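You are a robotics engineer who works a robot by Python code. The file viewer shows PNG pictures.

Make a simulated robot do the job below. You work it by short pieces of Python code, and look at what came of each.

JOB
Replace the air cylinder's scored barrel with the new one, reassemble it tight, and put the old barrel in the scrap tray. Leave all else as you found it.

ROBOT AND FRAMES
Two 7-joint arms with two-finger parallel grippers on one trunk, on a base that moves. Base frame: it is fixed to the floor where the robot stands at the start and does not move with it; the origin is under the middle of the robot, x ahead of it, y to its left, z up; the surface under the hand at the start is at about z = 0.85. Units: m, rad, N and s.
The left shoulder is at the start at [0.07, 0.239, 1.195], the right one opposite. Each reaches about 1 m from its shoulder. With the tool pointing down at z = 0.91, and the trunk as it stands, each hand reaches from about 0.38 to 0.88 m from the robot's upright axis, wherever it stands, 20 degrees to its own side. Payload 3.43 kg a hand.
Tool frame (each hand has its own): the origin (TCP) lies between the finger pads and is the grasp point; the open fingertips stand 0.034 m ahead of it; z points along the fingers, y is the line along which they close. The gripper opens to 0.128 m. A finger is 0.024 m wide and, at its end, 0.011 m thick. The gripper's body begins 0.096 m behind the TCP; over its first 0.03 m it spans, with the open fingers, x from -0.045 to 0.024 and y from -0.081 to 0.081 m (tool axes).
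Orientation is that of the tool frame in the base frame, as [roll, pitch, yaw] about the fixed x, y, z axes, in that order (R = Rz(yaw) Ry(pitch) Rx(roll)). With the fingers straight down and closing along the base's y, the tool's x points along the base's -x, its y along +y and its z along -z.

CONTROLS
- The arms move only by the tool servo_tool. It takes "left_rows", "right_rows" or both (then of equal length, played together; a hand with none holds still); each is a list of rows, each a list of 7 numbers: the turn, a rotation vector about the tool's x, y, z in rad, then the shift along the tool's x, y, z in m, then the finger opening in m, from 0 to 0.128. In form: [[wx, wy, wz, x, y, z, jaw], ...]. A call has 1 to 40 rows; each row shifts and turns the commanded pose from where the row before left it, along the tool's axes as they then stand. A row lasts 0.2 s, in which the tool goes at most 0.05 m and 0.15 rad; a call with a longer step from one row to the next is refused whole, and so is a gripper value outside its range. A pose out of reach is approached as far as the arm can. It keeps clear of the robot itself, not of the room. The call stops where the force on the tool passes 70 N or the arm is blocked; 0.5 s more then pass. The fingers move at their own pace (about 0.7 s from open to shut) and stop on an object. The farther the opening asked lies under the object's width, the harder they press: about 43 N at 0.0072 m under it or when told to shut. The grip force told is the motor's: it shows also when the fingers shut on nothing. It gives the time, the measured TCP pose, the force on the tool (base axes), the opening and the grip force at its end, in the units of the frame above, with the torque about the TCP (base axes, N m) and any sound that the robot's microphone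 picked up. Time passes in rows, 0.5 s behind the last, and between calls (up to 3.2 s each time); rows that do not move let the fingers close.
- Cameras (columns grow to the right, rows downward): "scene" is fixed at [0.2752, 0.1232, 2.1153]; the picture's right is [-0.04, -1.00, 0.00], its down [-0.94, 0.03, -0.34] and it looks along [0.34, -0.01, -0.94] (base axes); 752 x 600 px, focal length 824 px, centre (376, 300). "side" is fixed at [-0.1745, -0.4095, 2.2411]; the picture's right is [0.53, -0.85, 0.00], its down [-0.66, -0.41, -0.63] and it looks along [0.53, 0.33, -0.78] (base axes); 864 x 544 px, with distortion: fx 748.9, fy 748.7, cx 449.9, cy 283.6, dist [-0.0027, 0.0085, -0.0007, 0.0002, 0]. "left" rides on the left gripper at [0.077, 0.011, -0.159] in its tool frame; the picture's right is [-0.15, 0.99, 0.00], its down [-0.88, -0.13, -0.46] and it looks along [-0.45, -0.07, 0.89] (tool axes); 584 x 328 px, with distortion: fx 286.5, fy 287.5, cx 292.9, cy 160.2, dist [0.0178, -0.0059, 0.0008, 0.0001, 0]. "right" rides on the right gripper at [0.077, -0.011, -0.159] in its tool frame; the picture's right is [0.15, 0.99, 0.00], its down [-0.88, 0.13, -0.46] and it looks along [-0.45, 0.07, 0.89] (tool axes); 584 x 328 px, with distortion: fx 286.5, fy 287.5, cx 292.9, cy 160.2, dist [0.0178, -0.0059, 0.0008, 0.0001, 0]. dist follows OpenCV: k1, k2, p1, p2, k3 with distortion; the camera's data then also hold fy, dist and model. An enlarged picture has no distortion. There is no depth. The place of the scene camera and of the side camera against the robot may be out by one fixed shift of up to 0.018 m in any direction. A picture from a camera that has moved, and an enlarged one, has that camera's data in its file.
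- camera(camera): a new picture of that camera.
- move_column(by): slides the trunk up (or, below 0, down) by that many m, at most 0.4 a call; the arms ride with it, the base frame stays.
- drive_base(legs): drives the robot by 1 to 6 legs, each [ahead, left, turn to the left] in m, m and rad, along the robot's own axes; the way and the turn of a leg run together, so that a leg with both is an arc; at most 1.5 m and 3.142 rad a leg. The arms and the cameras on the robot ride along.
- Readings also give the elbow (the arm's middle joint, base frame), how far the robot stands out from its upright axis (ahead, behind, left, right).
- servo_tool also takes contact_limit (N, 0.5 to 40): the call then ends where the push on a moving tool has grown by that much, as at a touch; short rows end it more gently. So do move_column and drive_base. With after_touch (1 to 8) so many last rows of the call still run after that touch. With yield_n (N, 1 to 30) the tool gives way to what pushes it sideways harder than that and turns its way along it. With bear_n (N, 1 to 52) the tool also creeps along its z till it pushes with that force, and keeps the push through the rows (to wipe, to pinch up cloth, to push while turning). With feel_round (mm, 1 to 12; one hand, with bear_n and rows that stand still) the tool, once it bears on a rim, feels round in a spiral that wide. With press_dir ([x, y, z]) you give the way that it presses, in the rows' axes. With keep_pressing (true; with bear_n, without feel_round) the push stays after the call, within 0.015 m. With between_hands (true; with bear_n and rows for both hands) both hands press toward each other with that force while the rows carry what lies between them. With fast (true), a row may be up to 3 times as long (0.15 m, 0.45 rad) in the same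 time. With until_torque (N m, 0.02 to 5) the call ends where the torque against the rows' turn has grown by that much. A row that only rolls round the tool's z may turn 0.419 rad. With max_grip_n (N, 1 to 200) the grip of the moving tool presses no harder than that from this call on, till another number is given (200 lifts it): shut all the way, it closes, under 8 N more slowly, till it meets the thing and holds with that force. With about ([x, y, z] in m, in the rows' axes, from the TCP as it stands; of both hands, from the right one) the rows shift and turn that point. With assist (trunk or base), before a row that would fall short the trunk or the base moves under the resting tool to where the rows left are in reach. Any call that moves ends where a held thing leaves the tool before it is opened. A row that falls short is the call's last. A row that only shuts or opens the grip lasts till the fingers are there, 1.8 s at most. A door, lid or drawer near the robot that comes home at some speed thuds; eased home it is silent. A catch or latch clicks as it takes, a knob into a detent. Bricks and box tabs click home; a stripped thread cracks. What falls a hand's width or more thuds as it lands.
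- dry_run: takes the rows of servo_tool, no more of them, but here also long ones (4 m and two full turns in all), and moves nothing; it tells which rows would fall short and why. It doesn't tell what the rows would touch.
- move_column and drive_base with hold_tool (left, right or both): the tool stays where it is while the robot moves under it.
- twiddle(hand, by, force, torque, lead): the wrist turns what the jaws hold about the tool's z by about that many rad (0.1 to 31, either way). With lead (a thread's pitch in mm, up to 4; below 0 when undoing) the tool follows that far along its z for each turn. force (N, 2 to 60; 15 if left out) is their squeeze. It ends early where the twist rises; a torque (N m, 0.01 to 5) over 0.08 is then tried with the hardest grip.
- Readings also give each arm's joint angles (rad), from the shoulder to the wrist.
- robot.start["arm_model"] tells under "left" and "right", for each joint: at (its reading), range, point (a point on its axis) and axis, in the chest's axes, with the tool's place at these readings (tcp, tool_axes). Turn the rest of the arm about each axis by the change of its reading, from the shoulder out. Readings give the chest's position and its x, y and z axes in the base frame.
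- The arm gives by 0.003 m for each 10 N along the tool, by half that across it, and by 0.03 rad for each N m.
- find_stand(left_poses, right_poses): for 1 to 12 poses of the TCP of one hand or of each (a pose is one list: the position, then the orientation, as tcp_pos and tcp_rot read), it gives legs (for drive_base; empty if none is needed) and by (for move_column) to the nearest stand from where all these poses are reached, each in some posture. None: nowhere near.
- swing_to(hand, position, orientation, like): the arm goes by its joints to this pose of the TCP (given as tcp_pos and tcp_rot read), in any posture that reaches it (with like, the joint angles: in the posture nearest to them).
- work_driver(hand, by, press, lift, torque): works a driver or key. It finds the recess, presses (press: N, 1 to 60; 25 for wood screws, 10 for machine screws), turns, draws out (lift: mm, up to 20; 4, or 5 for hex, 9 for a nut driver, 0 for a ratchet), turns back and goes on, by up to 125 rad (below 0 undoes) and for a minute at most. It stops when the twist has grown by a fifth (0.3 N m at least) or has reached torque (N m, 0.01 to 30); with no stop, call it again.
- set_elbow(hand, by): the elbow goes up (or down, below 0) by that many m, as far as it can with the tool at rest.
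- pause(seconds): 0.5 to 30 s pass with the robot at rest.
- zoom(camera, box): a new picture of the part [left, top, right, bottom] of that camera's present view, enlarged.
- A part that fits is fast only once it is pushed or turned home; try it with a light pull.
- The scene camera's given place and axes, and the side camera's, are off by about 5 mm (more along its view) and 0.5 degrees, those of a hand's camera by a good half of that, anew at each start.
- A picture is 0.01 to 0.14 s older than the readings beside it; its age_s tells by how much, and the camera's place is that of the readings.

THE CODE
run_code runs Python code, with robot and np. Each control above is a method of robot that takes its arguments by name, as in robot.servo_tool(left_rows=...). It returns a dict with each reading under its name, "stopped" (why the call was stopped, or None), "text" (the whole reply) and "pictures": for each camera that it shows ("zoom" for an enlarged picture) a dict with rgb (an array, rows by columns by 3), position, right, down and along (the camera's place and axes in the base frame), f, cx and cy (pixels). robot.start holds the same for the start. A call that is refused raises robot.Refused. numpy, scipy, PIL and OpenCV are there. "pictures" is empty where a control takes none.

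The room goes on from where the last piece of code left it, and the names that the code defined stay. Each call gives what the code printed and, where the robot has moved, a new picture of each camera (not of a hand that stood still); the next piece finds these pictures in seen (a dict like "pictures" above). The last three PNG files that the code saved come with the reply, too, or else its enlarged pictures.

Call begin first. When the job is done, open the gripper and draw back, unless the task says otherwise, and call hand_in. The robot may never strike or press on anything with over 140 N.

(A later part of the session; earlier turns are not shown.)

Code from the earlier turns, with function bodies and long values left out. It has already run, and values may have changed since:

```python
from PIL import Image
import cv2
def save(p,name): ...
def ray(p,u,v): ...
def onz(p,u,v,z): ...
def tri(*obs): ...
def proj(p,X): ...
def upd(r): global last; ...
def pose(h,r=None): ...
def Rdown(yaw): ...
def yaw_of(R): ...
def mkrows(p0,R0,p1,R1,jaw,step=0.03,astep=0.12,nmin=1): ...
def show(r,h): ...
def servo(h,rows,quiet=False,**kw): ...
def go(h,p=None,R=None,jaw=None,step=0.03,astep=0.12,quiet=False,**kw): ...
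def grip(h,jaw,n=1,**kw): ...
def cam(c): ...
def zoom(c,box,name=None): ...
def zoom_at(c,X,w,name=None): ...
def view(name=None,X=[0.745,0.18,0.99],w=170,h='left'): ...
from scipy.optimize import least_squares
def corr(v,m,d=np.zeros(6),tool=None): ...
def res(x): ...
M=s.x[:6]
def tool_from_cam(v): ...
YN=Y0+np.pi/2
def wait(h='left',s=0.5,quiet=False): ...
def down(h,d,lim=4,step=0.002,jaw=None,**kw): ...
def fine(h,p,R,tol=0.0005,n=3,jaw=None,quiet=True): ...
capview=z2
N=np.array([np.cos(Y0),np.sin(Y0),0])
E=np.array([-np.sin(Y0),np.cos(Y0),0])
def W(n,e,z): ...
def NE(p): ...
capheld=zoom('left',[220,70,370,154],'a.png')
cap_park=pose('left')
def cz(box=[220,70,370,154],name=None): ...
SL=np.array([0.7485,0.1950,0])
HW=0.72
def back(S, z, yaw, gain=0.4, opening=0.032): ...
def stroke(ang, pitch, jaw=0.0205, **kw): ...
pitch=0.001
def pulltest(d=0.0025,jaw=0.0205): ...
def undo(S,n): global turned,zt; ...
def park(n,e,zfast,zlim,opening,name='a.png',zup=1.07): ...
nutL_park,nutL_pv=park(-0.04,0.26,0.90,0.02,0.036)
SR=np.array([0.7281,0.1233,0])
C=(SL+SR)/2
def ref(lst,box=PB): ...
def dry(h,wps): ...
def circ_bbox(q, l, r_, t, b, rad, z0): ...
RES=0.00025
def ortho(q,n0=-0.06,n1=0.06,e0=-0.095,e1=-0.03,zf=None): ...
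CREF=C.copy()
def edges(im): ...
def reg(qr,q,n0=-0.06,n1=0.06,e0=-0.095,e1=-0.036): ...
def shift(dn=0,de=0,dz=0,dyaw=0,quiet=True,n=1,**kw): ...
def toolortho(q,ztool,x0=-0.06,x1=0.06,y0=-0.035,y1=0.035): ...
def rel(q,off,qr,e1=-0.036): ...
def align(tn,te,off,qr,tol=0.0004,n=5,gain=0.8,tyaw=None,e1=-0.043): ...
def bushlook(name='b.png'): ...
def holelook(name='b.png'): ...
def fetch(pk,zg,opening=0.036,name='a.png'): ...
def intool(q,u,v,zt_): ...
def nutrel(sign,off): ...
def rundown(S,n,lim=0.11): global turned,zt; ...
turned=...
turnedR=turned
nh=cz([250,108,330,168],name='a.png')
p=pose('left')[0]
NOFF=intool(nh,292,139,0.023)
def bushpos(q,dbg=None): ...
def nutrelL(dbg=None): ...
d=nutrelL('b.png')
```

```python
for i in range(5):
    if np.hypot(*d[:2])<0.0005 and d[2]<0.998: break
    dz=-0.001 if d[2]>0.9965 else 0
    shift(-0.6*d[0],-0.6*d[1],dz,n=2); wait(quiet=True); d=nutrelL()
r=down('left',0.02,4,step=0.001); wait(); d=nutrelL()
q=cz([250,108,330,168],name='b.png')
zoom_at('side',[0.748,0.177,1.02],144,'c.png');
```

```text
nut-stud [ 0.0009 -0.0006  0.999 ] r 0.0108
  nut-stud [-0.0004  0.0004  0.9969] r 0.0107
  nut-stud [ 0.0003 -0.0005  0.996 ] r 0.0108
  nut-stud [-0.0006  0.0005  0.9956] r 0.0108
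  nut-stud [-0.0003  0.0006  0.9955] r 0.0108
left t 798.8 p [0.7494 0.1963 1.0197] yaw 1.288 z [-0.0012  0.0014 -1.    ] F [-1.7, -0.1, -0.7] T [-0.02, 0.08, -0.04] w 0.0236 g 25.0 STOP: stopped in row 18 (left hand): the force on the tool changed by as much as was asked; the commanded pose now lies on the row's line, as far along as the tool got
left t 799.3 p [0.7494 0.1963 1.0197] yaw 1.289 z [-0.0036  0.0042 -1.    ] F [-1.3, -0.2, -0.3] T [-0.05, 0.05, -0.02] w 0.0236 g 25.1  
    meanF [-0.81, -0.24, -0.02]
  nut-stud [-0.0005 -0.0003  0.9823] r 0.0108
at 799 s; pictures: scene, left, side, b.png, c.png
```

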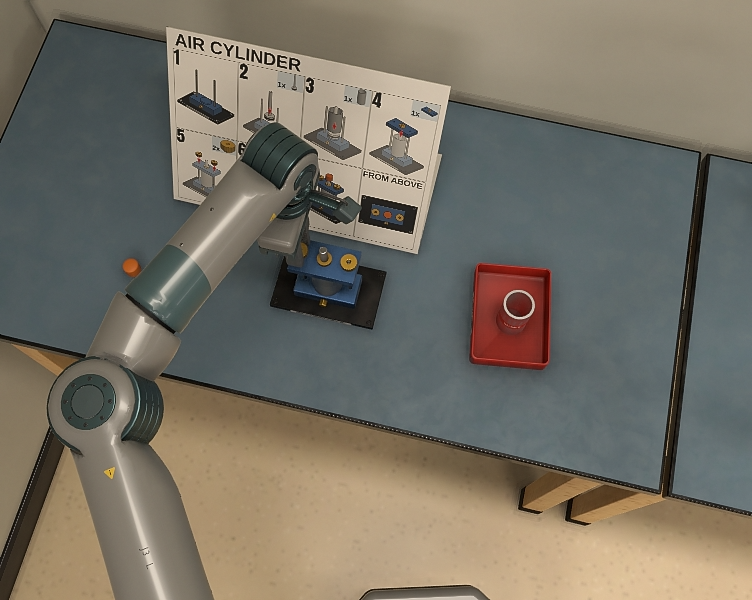

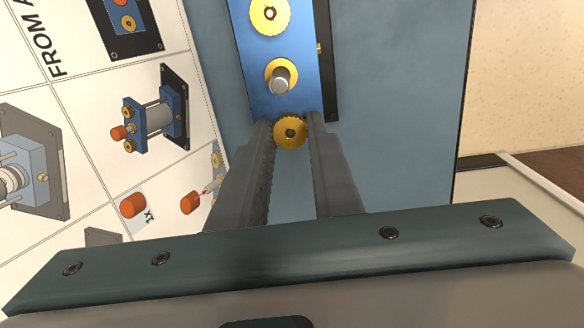

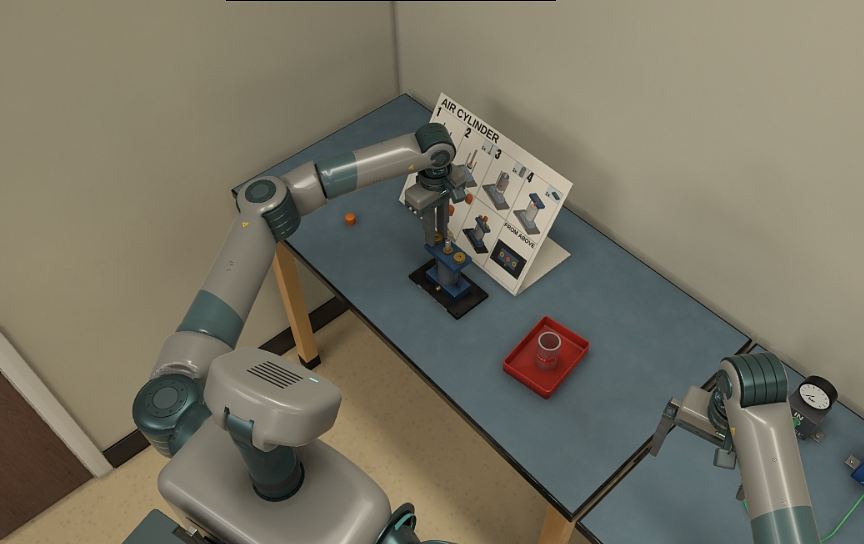

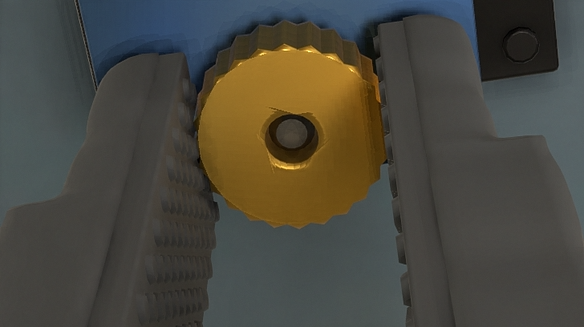

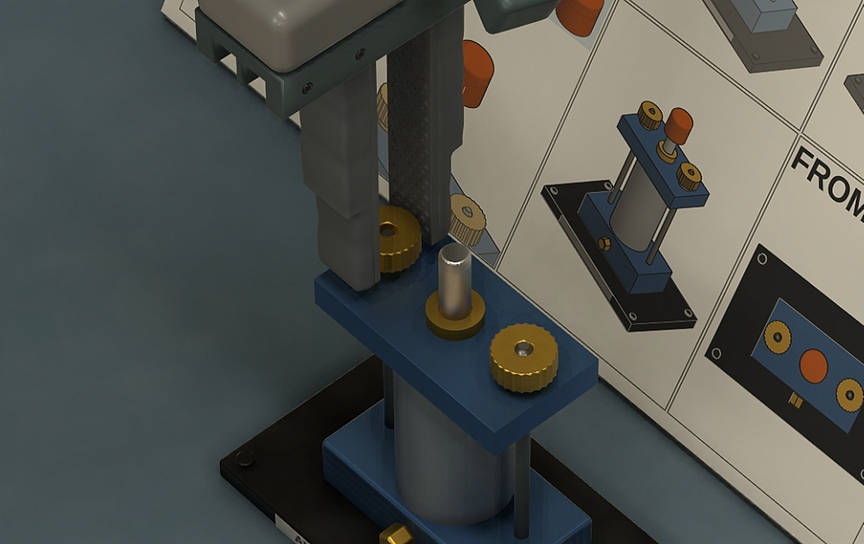

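```python
ab=[0.002,-0.0003,0.03]
r=servo('left',[[0,0,-0.12,0,0,0,0.0]]*6,bear_n=4,about=ab)
r=servo('left',[[0,0,0.12,0,0,0,0.0]]*12+[[0,0,0,0,0,0,0.0]]*2,bear_n=4,about=ab,until_torque=0.15)
zt=1.0195; turned=1.44
for i in range(3):
    back(SL,zt,YN+HW)
    rows=[[0,0,0,0,0,0,0.0205]]*2+[[0,0,0,0,0,0.0008,0.0205]]+[[0,0,0.24,0,0,0.00004,0.0205]]*6+[[0,0,0,0,0,0,0.0205]]*2
    r=servo('left',rows); turned+=1.44; zt-=0.00023
    servo('left',[[0,0,0,0,0,-0.0008,0.0205]],quiet=True)
free=pulltest(); print('free?',free)
if not free: print(rundown(SL,13))
back(SL,1.016,YN)
q=cz([250,108,330,168],name='b.png')
zoom_at('side',[0.748,0.177,1.02],144,'c.png');
```

```text
left t 801.2 p [0.7467 0.1983 1.0191] yaw 2.006 z [ 0.0041 -0.0003 -1.    ] F [-1.1, -0.7, 1.6] T [-0.06, 0.06, -0.24] w 0.0238 g 27.0  
left t 804.2 p [0.7499 0.1965 1.019 ] yaw 0.575 z [-0.0008 -0.0024 -1.    ] F [-2.7, -1.2, 3.9] T [0.01, 0.04, 0.01] w 0.0238 g 26.8  
left t 810.3 p [0.7496 0.1954 1.0173] yaw 0.572 z [-0.0006 -0.0046 -1.    ] F [-4.5, -1.6, 1.5] T [-0.05, 0.02, 0.02] w 0.0236 g 16.4  
left t 816.5 p [0.7497 0.1964 1.0184] yaw 0.578 z [-0.0012 -0.     -1.    ] F [-0.5, 1.8, 2.4] T [0.18, 0.03, 0.04] w 0.0238 g 16.3  
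left t 823.0 p [0.7464 0.1957 1.0188] yaw 0.569 z [-0.0028 -0.0011 -1.    ] F [-4.2, -1.1, -0.3] T [-0.01, 0.07, 0.02] w 0.0241 g 20.9  
     pull -5.03 1.0188
free? False
p [0.7476 0.1943 1.0185] d 1.44 tot 7.2 F [-2.6, -0.9, 0.1] Tz 0.08 20.7  
p [0.7477 0.1951 1.018 ] d 1.44 tot 8.6 F [1.8, 1.4, -0.5] Tz 0.02 17.3  
p [0.7481 0.1956 1.0183] d 1.44 tot 10.1 F [-3.6, -0.6, -0.1] Tz 0.02 16.9  
p [0.7481 0.1955 1.0169] d 1.43 tot 11.5 F [-2.0, -0.9, -0.1] Tz 0.01 20.2  
p [0.7487 0.1956 1.0188] d 1.44 tot 13.0 F [-2.1, -1.2, 0.3] Tz 0.04 21.1  
p [0.7473 0.1952 1.0171] d 1.44 tot 14.4 F [-4.6, -0.5, 0.1] Tz 0.05 17.0  
p [0.7484 0.1949 1.0164] d 1.45 tot 15.8 F [-1.5, -1.0, -0.1] Tz -0.01 17.3  
p [0.748  0.1949 1.0163] d 1.45 tot 17.3 F [-3.2, 0.0, -0.6] Tz 0.05 20.9  
p [0.7472 0.1955 1.0188] d 1.44 tot 18.7 F [-1.7, -3.5, 1.8] Tz 0.04 21.2  
p [0.749  0.1954 1.0164] d 1.44 tot 20.2 F [-2.1, 2.3, 0.3] Tz 0.01 16.4  
p [0.7485 0.1952 1.0157] d 1.45 tot 21.6 F [-3.9, -0.4, 2.0] Tz 0.05 16.9  
p [0.7482 0.1949 1.0164] d 1.44 tot 23.1 F [-3.4, 3.2, 0.2] Tz 0.01 20.7  
p [0.747  0.1953 1.0163] d 1.44 tot 24.5 F [-2.3, 0.4, 0.1] Tz 0.05 20.9  
None
at 911 s; pictures: scene, left, side, b.png, c.png
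```

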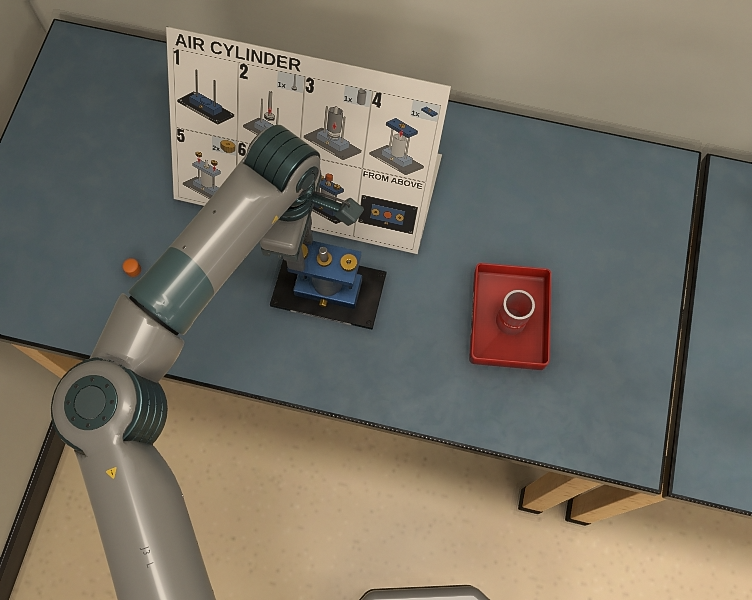

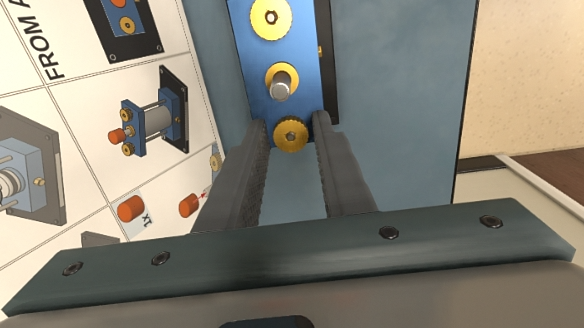

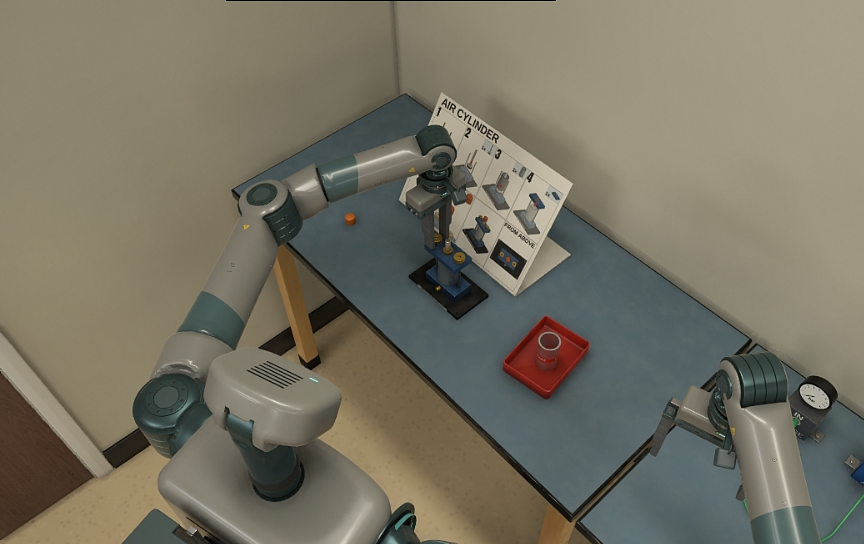

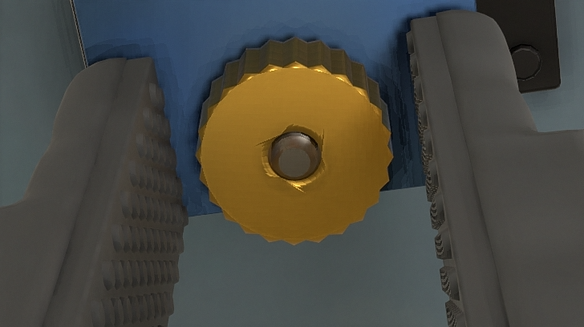

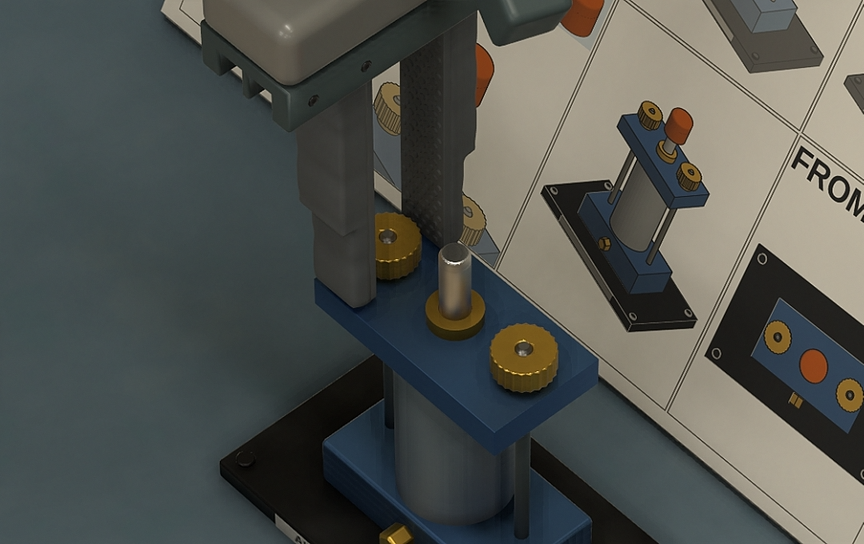

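```python
TOT={'L':turned,'R':turnedR}; cur='L'
def tonut(w):
    global cur
    S=SL if w=='L' else SR
    if cur!=w:
        S0=SL if cur=='L' else SR
        back(S0,1.016,YN)
        go('left',S0+[0,0,1.07],YN,step=0.02,quiet=True); go('left',S+[0,0,1.07],YN,quiet=True)
        fine('left',S+[0,0,1.035],YN,tol=0.0008,n=2)
        go('left',S+[0,0,1.0155],YN,step=0.01,quiet=True); cur=w
    back(S,1.0155,YN+0.6)
    fine('left',S+[0,0,1.0155],YN+0.6,tol=0.0008,n=2)
def snug(w,amax,tq,step=0.1):
    tonut(w); grip('left',0.0,max_grip_n=200,quiet=True); wait(quiet=True)
    a=0; out=[]
    while a<amax-1e-6:
        r=servo('left',[[0,0,step/2,0,0,0,0.0]]*2,quiet=True,until_torque=tq+0.1); a+=step
        t=r['left_wrist_torque'][2]; out.append(t)
        snd=[l for l in r['text'].split('\n') if 'sound' in l.lower()]
        if snd: print(snd)
        if t>=tq or r['stopped'] or snd: break
    d=YN+0.6-yaw_of(pose('left')[1]); TOT[w]+=d
    print(w,'turned %.2f tot %.2f'%(d,TOT[w]),out,r['left_contact_force'],r['left_grip_width'],r['stopped'] or '')
    return t
snug('L',1.0,0.15)
snug('R',1.2,0.15)
back(SR,1.016,YN)
zoom_at('side',[0.748,0.177,1.02],144,'c.png');
```

```text
left t 915.0 p [0.7481 0.1942 1.0143] yaw 1.893 z [-0.0012 -0.0046 -1.    ] F [0.6, -0.9, 0.0] T [0.02, 0.0, 0.03] w 0.0318 g 0.0  
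L turned 0.99 tot 25.50 [0.03, 0.02, 0.04, 0.06, 0.06, 0.07, 0.11, 0.04, 0.1, 0.09] [-5.8, 1.2, 0.7] 0.0232 
left t 935.1 p [0.7279 0.1243 1.0362] yaw 1.298 z [-0.0015  0.0004 -1.    ] F [0.4, -0.4, -0.8] T [-0.01, 0.01, -0.02] w 0.0321 g 0.0  
left t 940.7 p [0.7281 0.1234 1.0169] yaw 1.893 z [ 0.0015 -0.0027 -1.    ] F [-0.3, 0.7, 0.6] T [0.02, 0.02, -0.01] w 0.0321 g 0.1  
R turned 0.89 tot 25.37 [-0.01, 0.04, 0.06, 0.09, 0.11, 0.09, 0.12, 0.1, 0.18] [-5.6, 3.2, 0.2] 0.0234
at 953 s; pictures: scene, left, side, c.png
```

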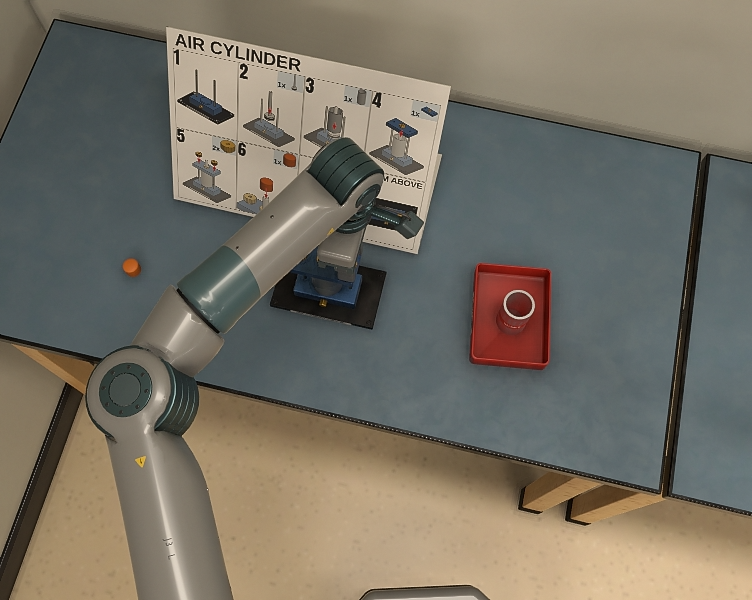

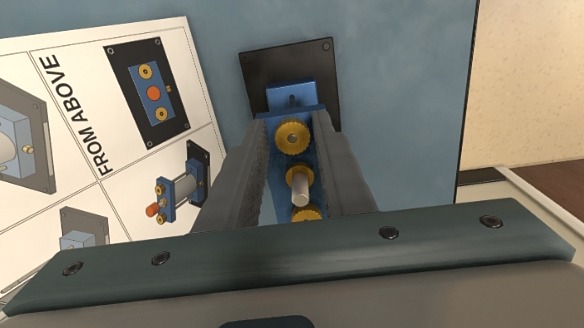

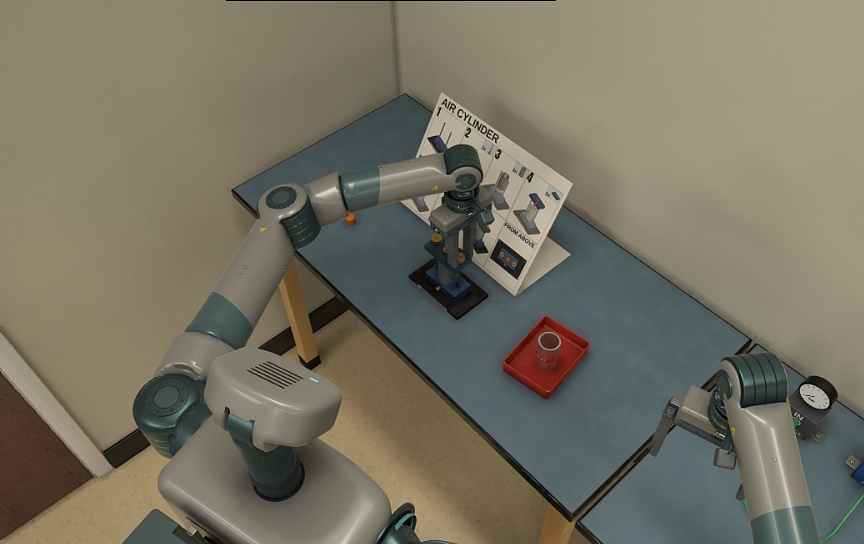

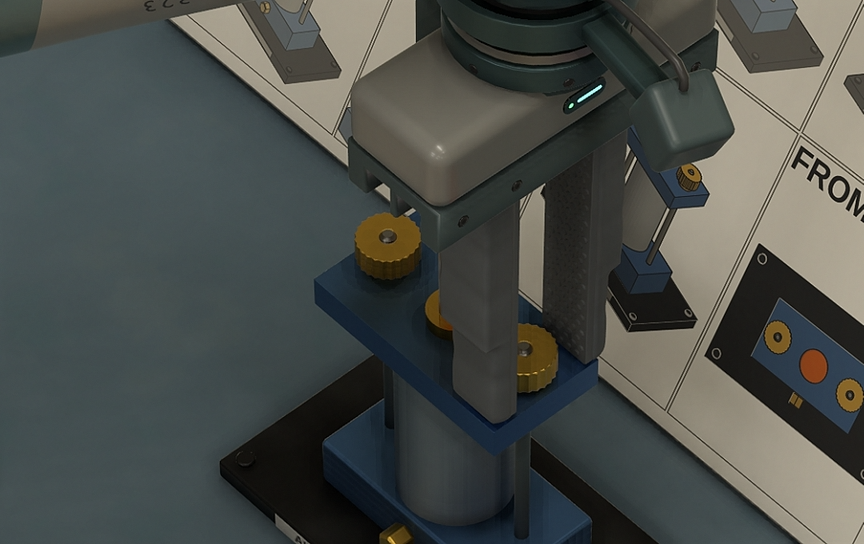

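```python
snug('L',1.2,0.3,step=0.06)
snug('R',1.2,0.3,step=0.06)
q=cz([250,108,330,168],name='b.png')
back(SR,1.016,YN)
zoom_at('side',[0.748,0.177,1.02],144,'c.png');
```

```text
left t 959.9 p [0.7481 0.1944 1.0348] yaw 1.294 z [-0.0018 -0.0005 -1.    ] F [0.4, 1.2, 0.2] T [0.03, -0.01, -0.02] w 0.0323 g 0.1  
left t 965.5 p [0.7485 0.1951 1.0144] yaw 1.892 z [-0.0003 -0.0043 -1.    ] F [0.4, -0.1, -0.1] T [0.04, -0.03, 0.02] w 0.0323 g 0.1  
L turned 1.19 tot 26.68 [0.12, 0.12, 0.14, 0.16, 0.16, 0.12, 0.14, 0.19, 0.15, 0.17, 0.2, 0.21, 0.2, 0.2, 0.22, 0.21, 0.2, 0.24, 0.19, 0.23] [-1.2, -3.2, 1.9] 0.0232 
left t 991.0 p [0.7269 0.1226 1.036 ] yaw 1.297 z [-0.0008 -0.005  -1.    ] F [0.9, -0.2, -0.3] T [-0.01, 0.03, 0.0] w 0.0325 g 0.1  
left t 996.9 p [0.7283 0.1218 1.0146] yaw 1.893 z [-0.0037  0.003  -1.    ] F [0.0, 0.2, 0.1] T [0.0, -0.04, 0.02] w 0.0325 g 0.1  
R turned 0.95 tot 26.32 [0.13, 0.16, 0.17, 0.2, 0.15, 0.21, 0.19, 0.16, 0.2, 0.22, 0.25, 0.21, 0.25, 0.24, 0.26, 0.31] [-4.5, 2.8, 1.3] 0.0232
at 1015 s; pictures: scene, side, b.png, c.png
```

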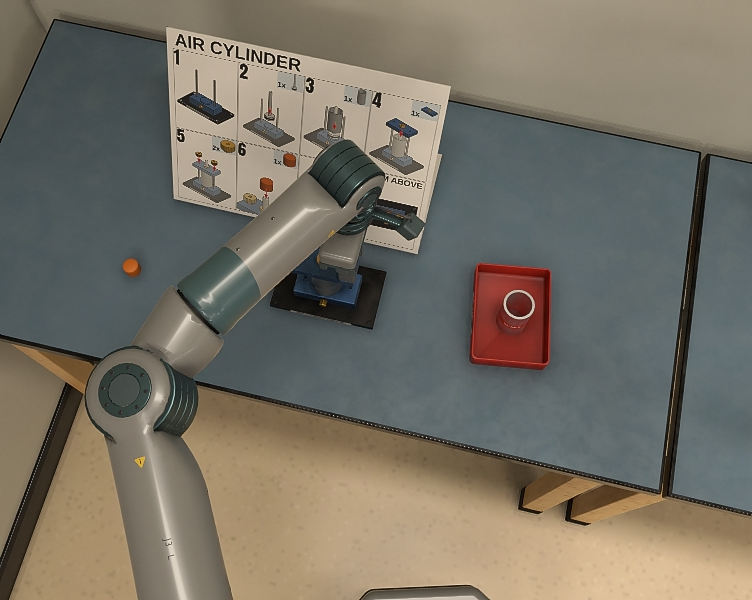

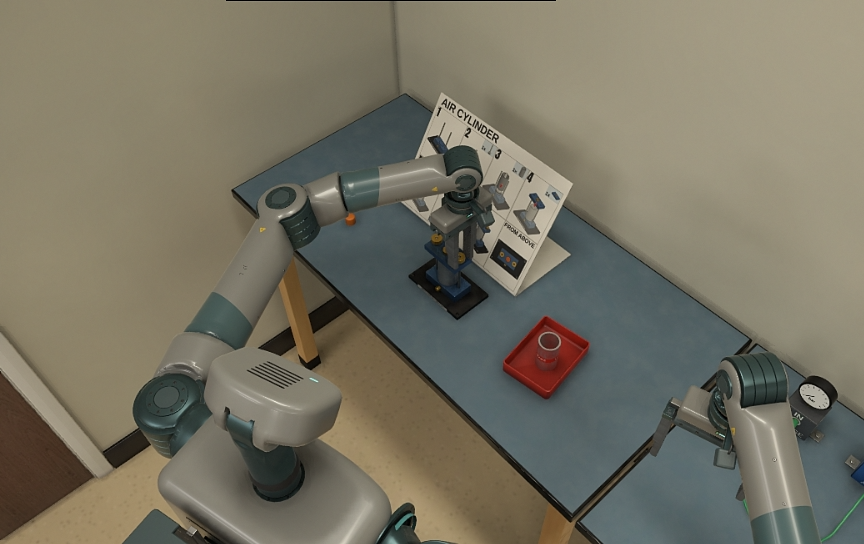

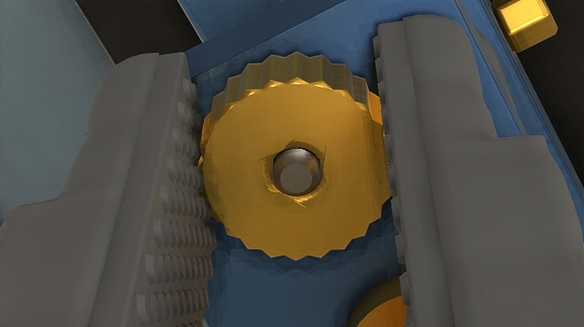

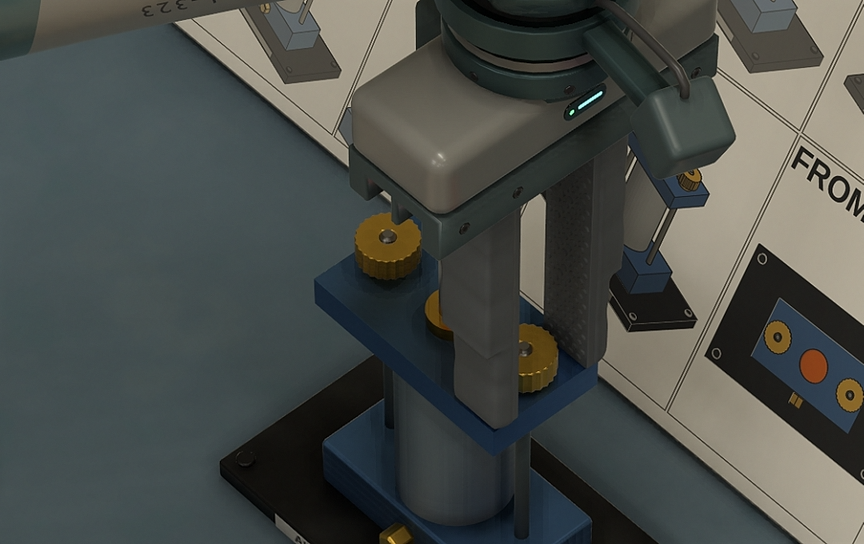

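```python
def snug(w,amax,tq,step=0.06,name='a.png'):
    tonut(w); grip('left',0.0,max_grip_n=200,quiet=True); wait(quiet=True)
    i0=cz([262,112,318,162])['rgb']
    a=0; out=[]
    while a<amax-1e-6:
        r=servo('left',[[0,0,step/2,0,0,0,0.0]]*2,quiet=True,until_torque=tq+0.1); a+=step
        t=r['left_wrist_torque'][2]; out.append(t)
        snd=[l for l in r['text'].split('\n') if 'sound' in l.lower()]
        if snd: print(snd)
        if t>=tq or r['stopped'] or snd: break
    i1=cz([262,112,318,162])['rgb']; Image.fromarray(np.hstack([i0,i1])).save(name)
    d=YN+0.6-yaw_of(pose('left')[1]); TOT[w]+=d
    print(w,'turned %.2f tot %.2f'%(d,TOT[w]),out,r['left_contact_force'],r['left_grip_width'],r['stopped'] or '')
    return t
snug('L',1.2,0.42,name='a.png')
snug('R',1.2,0.42,name='b.png')
back(SR,1.016,YN)
zoom_at('side',[0.748,0.177,1.02],144,'c.png');
```

```text
left t 1022.2 p [0.7489 0.1935 1.0333] yaw 1.295 z [-0.0059 -0.0004 -1.    ] F [0.0, -0.5, 0.8] T [0.03, -0.01, -0.02] w 0.0324 g 0.1  
left t 1026.1 p [0.7481 0.1956 1.0141] yaw 1.890 z [-0.0006 -0.0002 -1.    ] F [-0.3, 0.3, 0.0] T [0.0, -0.02, -0.02] w 0.0324 g 0.0  
L turned 1.18 tot 27.87 [0.27, 0.26, 0.28, 0.28, 0.26, 0.27, 0.3, 0.18, 0.22, 0.27, 0.27, 0.34, 0.35, 0.33, 0.32, 0.37, 0.34, 0.34, 0.32, 0.35] [-0.7, 0.2, -1.0] 0.0232 
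left t 1052.5 p [0.7266 0.1223 1.0335] yaw 1.294 z [ 0.0046 -0.0044 -1.    ] F [0.0, 0.0, 0.0] T [0.02, 0.03, 0.01] w 0.0323 g 0.0  
left t 1056.7 p [0.7283 0.1233 1.0158] yaw 1.893 z [-0.0015  0.0027 -1.    ] F [1.0, 1.4, 0.8] T [0.02, 0.01, 0.02] w 0.0323 g 0.1  
R turned 1.18 tot 27.50 [0.28, 0.3, 0.3, 0.3, 0.32, 0.29, 0.32, 0.3, 0.34, 0.31, 0.31, 0.35, 0.33, 0.3, 0.26, 0.19, 0.16, 0.26, 0.34, 0.38] [-4.2, 1.6, -0.3] 0.0233
at 1078 s; pictures: scene, side, a.png, b.png, c.png
```

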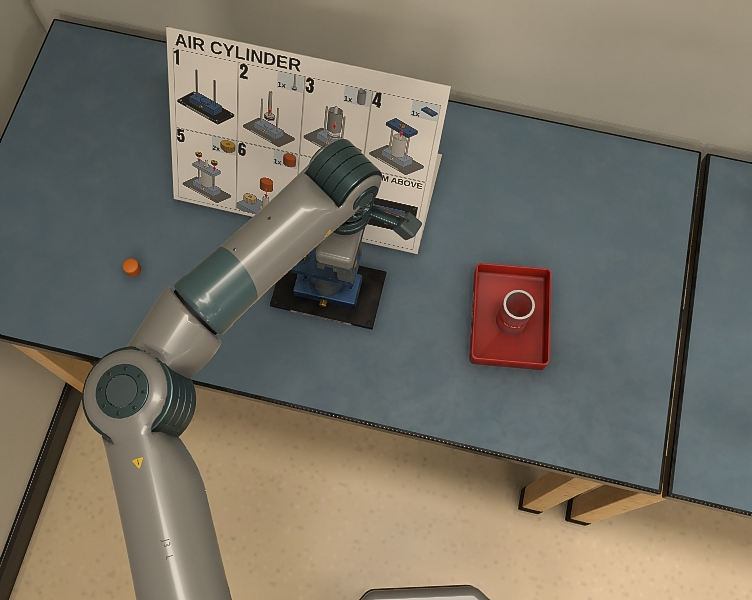

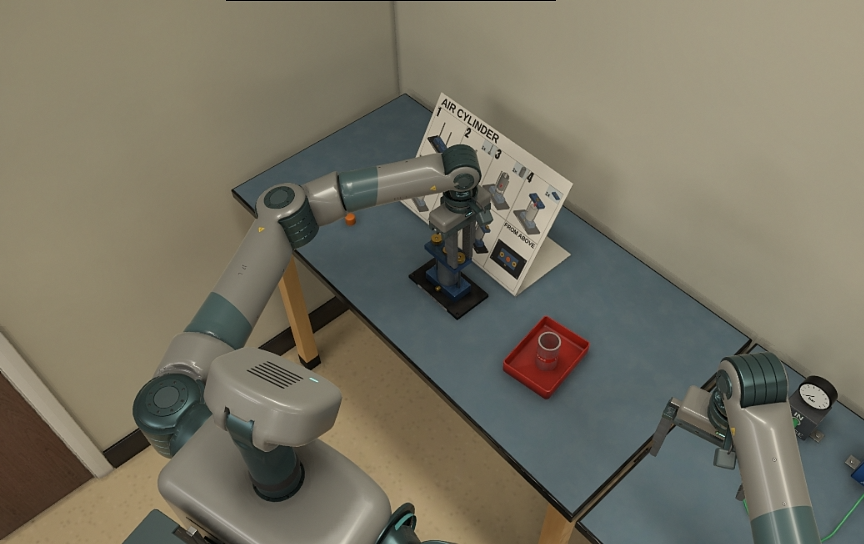

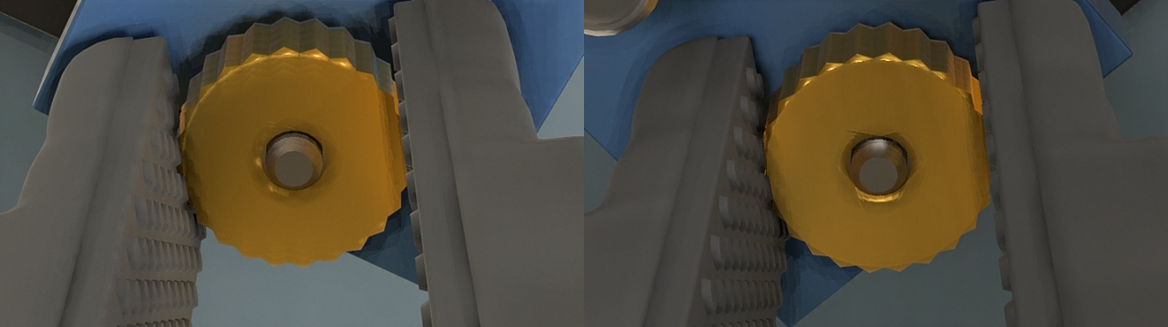

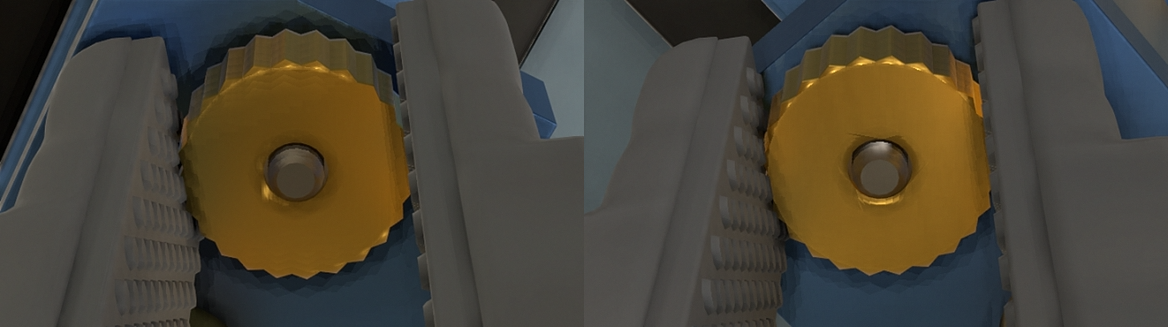

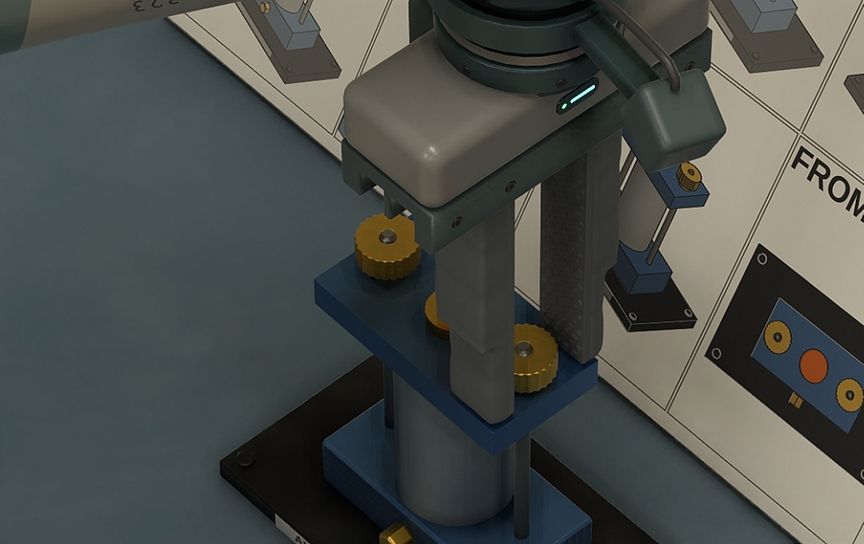

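```python
snug('L',0.42,0.42,name='a.png')
snug('R',0.42,0.42,name='b.png')
back(SR,1.016,YN)
go('left',SR+[0,0,1.09],YN,step=0.02)
cp=cap_park[0]
go('left',[cp[0],cp[1],1.09],YN,jaw=0.045,quiet=True)
zoom_at('side',[0.748,0.177,1.0],144,'c.png');
```

```text
left t 1084.9 p [0.7494 0.1941 1.0346] yaw 1.301 z [-0.0028 -0.0003 -1.    ] F [-0.3, 0.0, -0.9] T [0.03, -0.03, -0.02] w 0.0321 g 0.0  
left t 1090.9 p [0.7491 0.1948 1.0161] yaw 1.900 z [ 0.0028 -0.0001 -1.    ] F [-0.7, -0.2, 0.8] T [-0.02, 0.01, 0.01] w 0.0321 g 0.1  
L turned 0.40 tot 28.27 [0.14, 0.29, 0.37, 0.37, 0.36, 0.38, 0.41] [-0.1, 1.9, 2.0] 0.0234 
left t 1105.3 p [0.7301 0.1231 1.0347] yaw 1.294 z [-0.0032 -0.0053 -1.    ] F [0.5, 0.0, -1.5] T [-0.05, 0.01, 0.03] w 0.0326 g 0.1  
left t 1111.2 p [0.7283 0.1221 1.0178] yaw 1.894 z [-0.0009 -0.0056 -1.    ] F [0.0, -0.6, 0.4] T [-0.02, 0.0, 0.01] w 0.0326 g 0.1  
R turned 0.40 tot 27.89 [0.09, 0.25, 0.37, 0.37, 0.37, 0.36, 0.35] [4.6, 1.2, 0.8] 0.0231 
left t 1122.9 p [0.7288 0.1213 1.0906] yaw 1.289 z [ 0.0003 -0.0011 -1.    ] F [0.4, 0.3, 0.0] T [0.04, -0.01, 0.01] w 0.0322 g 0.1
at 1127 s; pictures: scene, left, side, a.png, b.png, c.png
```

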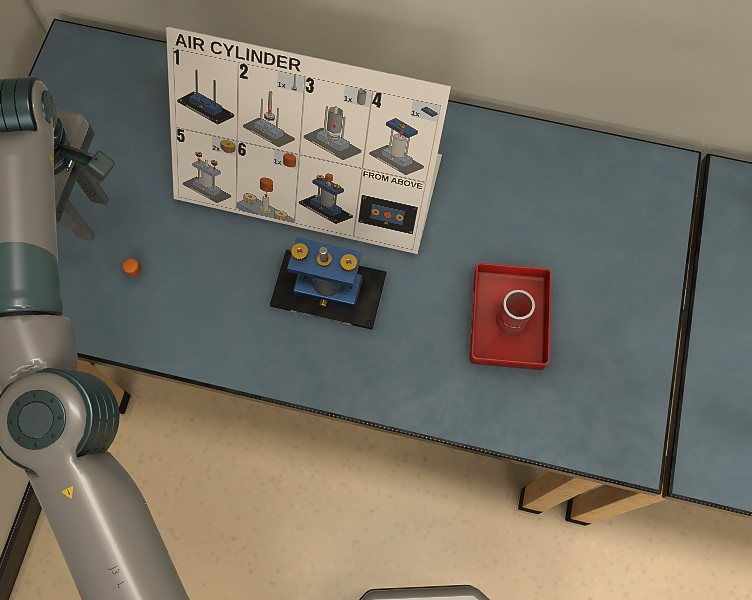

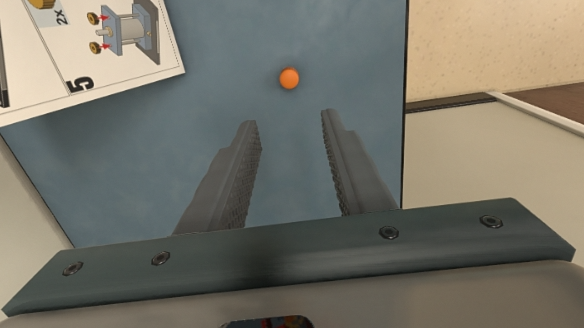

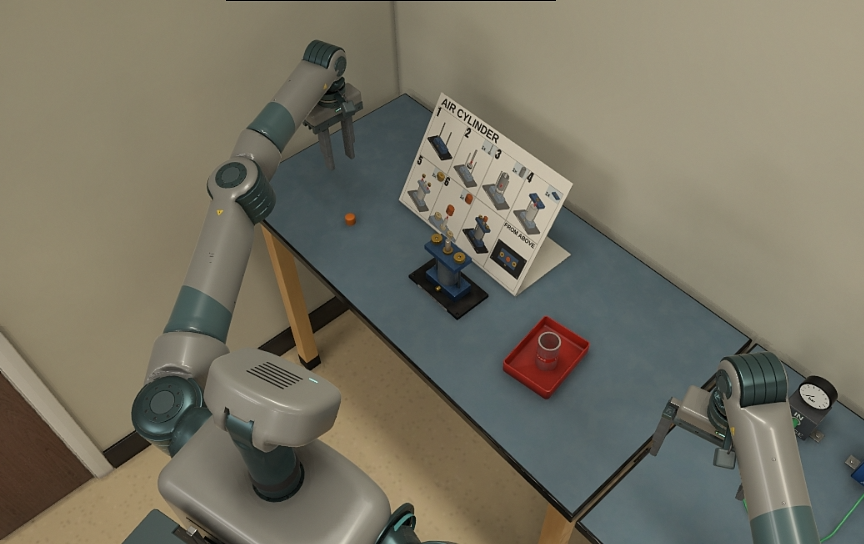

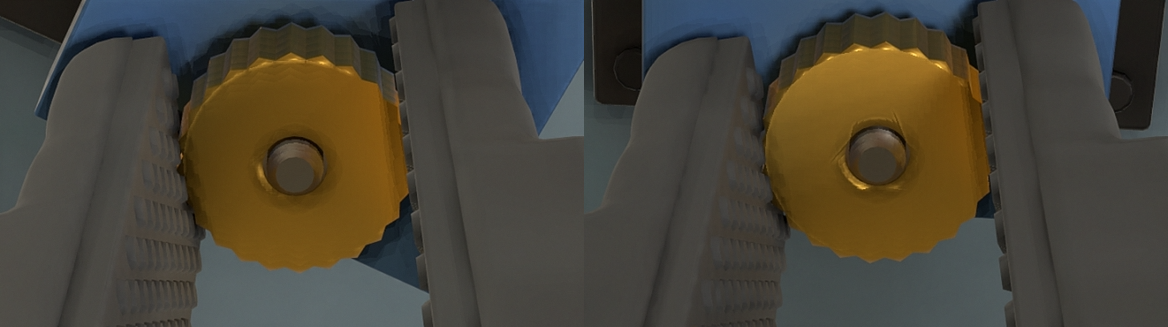

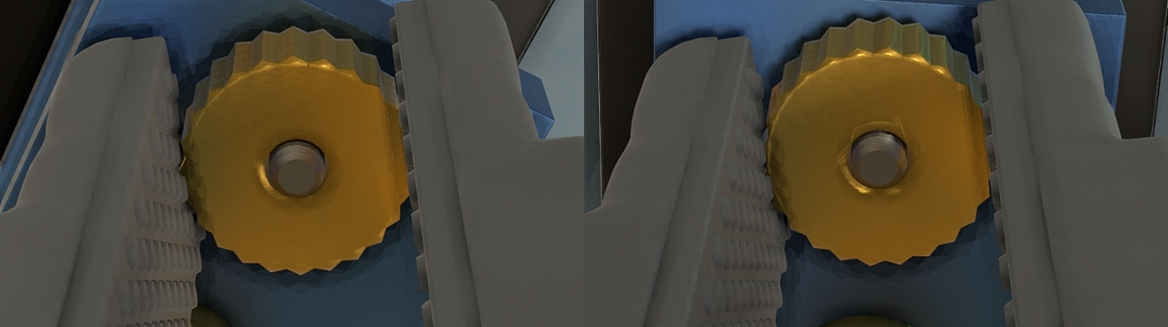

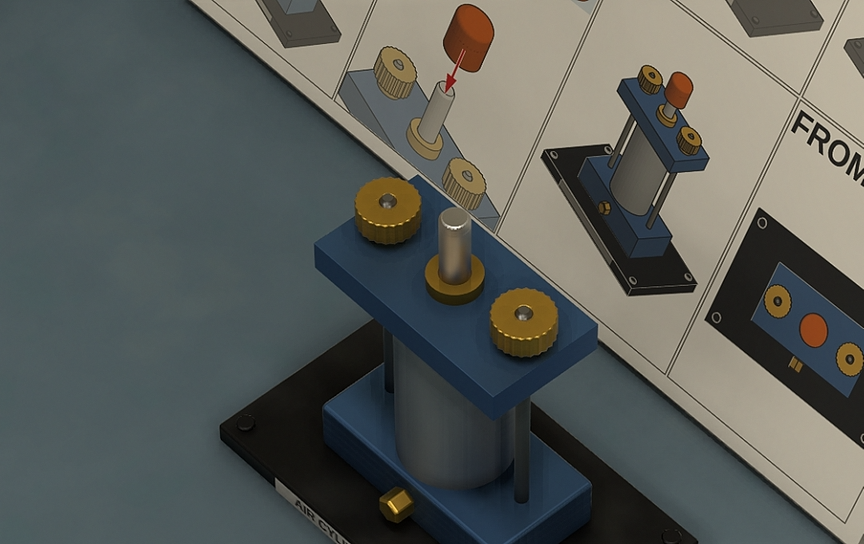

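```python
q=fetch(cap_park,0.8884,opening=0.045)
grip('left',0.0,max_grip_n=30); wait(s=1)
cz_=pose('left')[0][2]
r=down('left',-0.02,8,step=0.002)
ch=cz([220,70,370,154],name='a.png')
def capbox(im):
    im=im.astype(int); m=(im[...,0]>1.7*im[...,1])&(im[...,0]>50)&(im[...,0]>3*im[...,2]); m[:150]=0
    m=cv2.morphologyEx(m.astype(np.uint8),cv2.MORPH_OPEN,np.ones((5,5)))
    ys,xs=np.nonzero(m); return xs.min(),xs.max(),ys.min(),ys.max()
print(capbox(capheld['rgb']),capbox(ch['rgb']))
p=pose('left')[0]
go('left',[p[0],p[1],1.10],YN,quiet=True)
go('left',C+[0,0,1.10],YN,quiet=True)
fine('left',C+[0,0,1.095],YN,tol=0.0007)
q=cz([220,70,370,154],name='b.png')
zoom_at('side',[0.748,0.177,1.02],144,'c.png');
```

```text
left t 1132.6 p [0.7868 0.4767 0.9064] yaw 1.290 z [ 0.0012  0.0028 -1.    ] F [-0.2, -0.3, 0.1] T [0.0, 0.02, -0.03] w 0.0453 g 0.1  
left t 1136.5 p [0.7846 0.4774 0.8892] yaw 1.288 z [-0.0042 -0.005  -1.    ] F [-0.9, 0.6, 0.1] T [0.0, -0.02, 0.03] w 0.0453 g 0.0  
left t 1137.5 p [0.7846 0.4772 0.8889] yaw 1.288 z [-0.0058 -0.0035 -1.    ] F [-0.5, 0.6, 0.8] T [-0.02, -0.01, -0.03] w 0.0239 g 27.8  
left t 1138.5 p [0.7848 0.4769 0.8891] yaw 1.288 z [-0.0058 -0.0035 -1.    ] F [0.8, 1.1, 0.4] T [-0.02, -0.02, 0.0] w 0.0239 g 27.2  
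    meanF [-0.05, 0.07, -0.15]
left t 1141.0 p [0.7847 0.4783 0.9074] yaw 1.288 z [-0.0048 -0.0038 -1.    ] F [-0.6, -0.1, -0.5] T [0.01, -0.01, -0.02] w 0.0239 g 27.2  
(np.int64(208), np.int64(331), np.int64(170), np.int64(326)) (np.int64(206), np.int64(330), np.int64(162), np.int64(326))
left t 1150.7 p [0.7387 0.1581 1.0965] yaw 1.296 z [-0.0026  0.0039 -1.    ] F [1.0, 0.4, -0.3] T [0.01, 0.01, 0.0] w 0.0239 g 27.3
at 1151 s; pictures: scene, left, side, a.png, b.png, c.png
```

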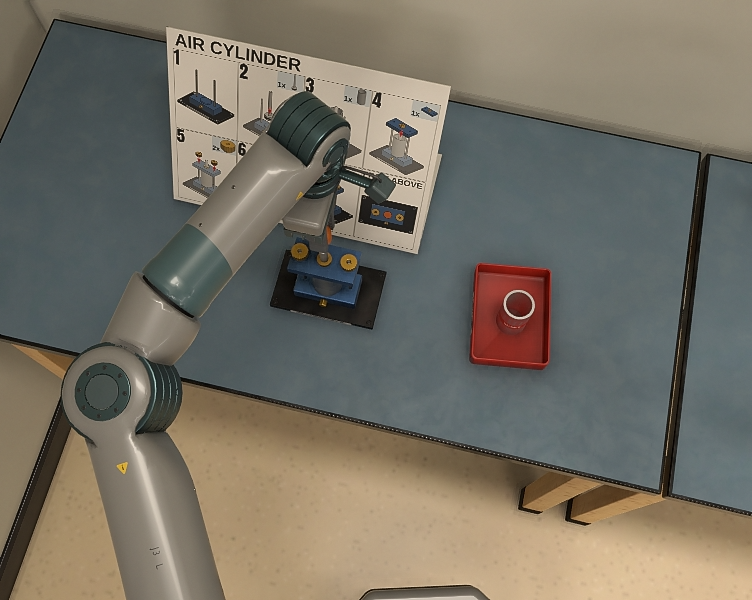

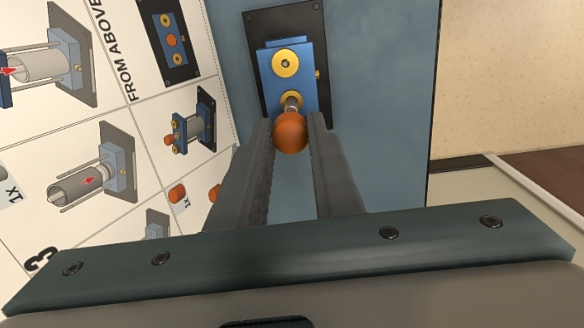

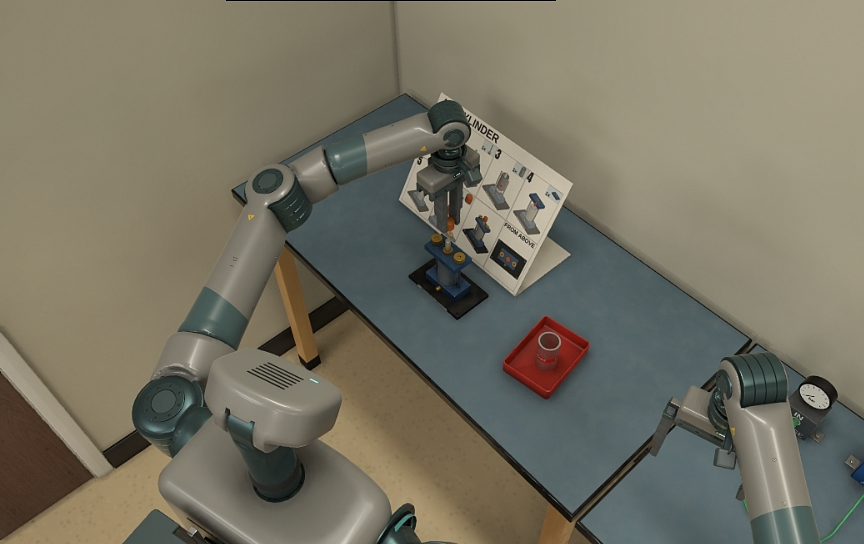

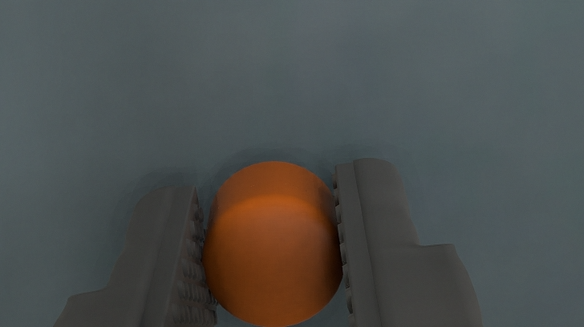

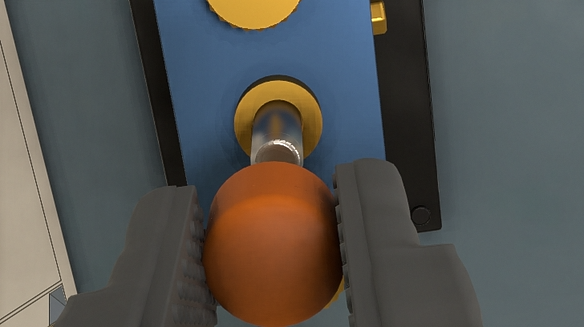

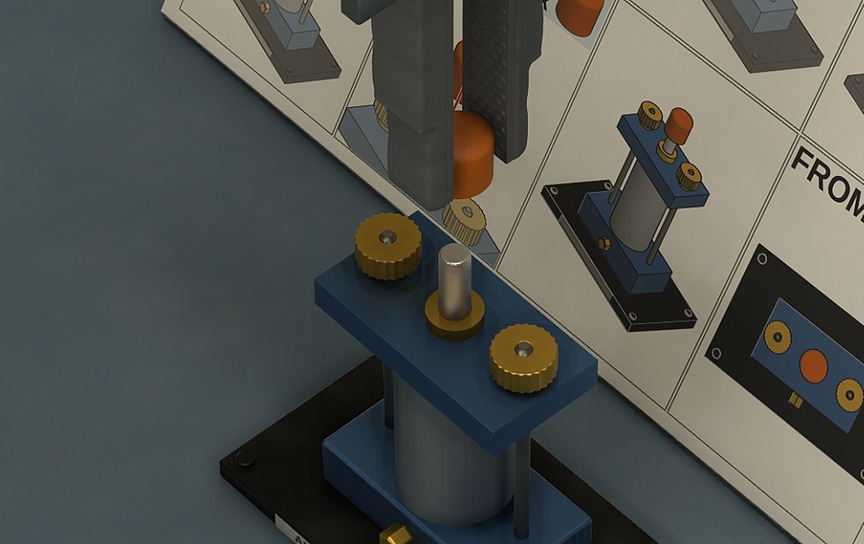

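```python
capview['tool']=tool_from_cam(capview); cv_=corr(capview,M); p,R=cv_['tool']
st=onz(cv_,244,29,0.994); X=st+0.0367*E; X[2]=1.004; print('old cap off',R.T@(X-p))
print('edge old',intool(cv_,272,170,0.0385),'new',intool(ch,271,161.5,0.039))
def nutpos(q,dbg=None):
    e0=-0.0367-0.018
    im=ortho(q,-0.018,0.018,e0,e0+0.036,zf=0.993).astype(int)
    m=((im[...,0]-im[...,2]>60)&(im[...,1]>85)).astype(np.uint8)
    cs,_=cv2.findContours(m,cv2.RETR_EXTERNAL,cv2.CHAIN_APPROX_NONE); pts=max(cs,key=cv2.contourArea)[:,0].astype(float)
    s=least_squares(lambda x:np.linalg.norm(pts-x[:2],axis=1)-x[2],[72,72,47],loss='cauchy',f_scale=1.5)
    if dbg:
        o=cv2.resize(im.astype(np.uint8),None,fx=4,fy=4); cv2.circle(o,(int(s.x[0]*4+2),int(s.x[1]*4+2)),int(s.x[2]*4),(0,255,0),1); cv2.circle(o,(int(s.x[0]*4+2),int(s.x[1]*4+2)),3,(0,255,0),1); Image.fromarray(o).save(dbg)
    return CREF+(s.x[0]*RES-0.018)*N+(s.x[1]*RES+e0)*E, s.x[2]*RES
q=cz([220,40,370,154]); nb,rad=nutpos(q,'a.png'); b,rb=bushpos(q,'b.png'); print(rad,rb,(b-nb)@N,(b-nb)@E)
```

```text
old cap off [-0.0014 -0.0008  0.037 ]
edge old [0.0112 0.0008 0.0385] new [0.0127 0.0009 0.039 ]
0.011678683328825925 0.010417939611760166 -4.0246662919068524e-05 0.03675647089390753
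at 1151 s; pictures: a.png, b.png
```

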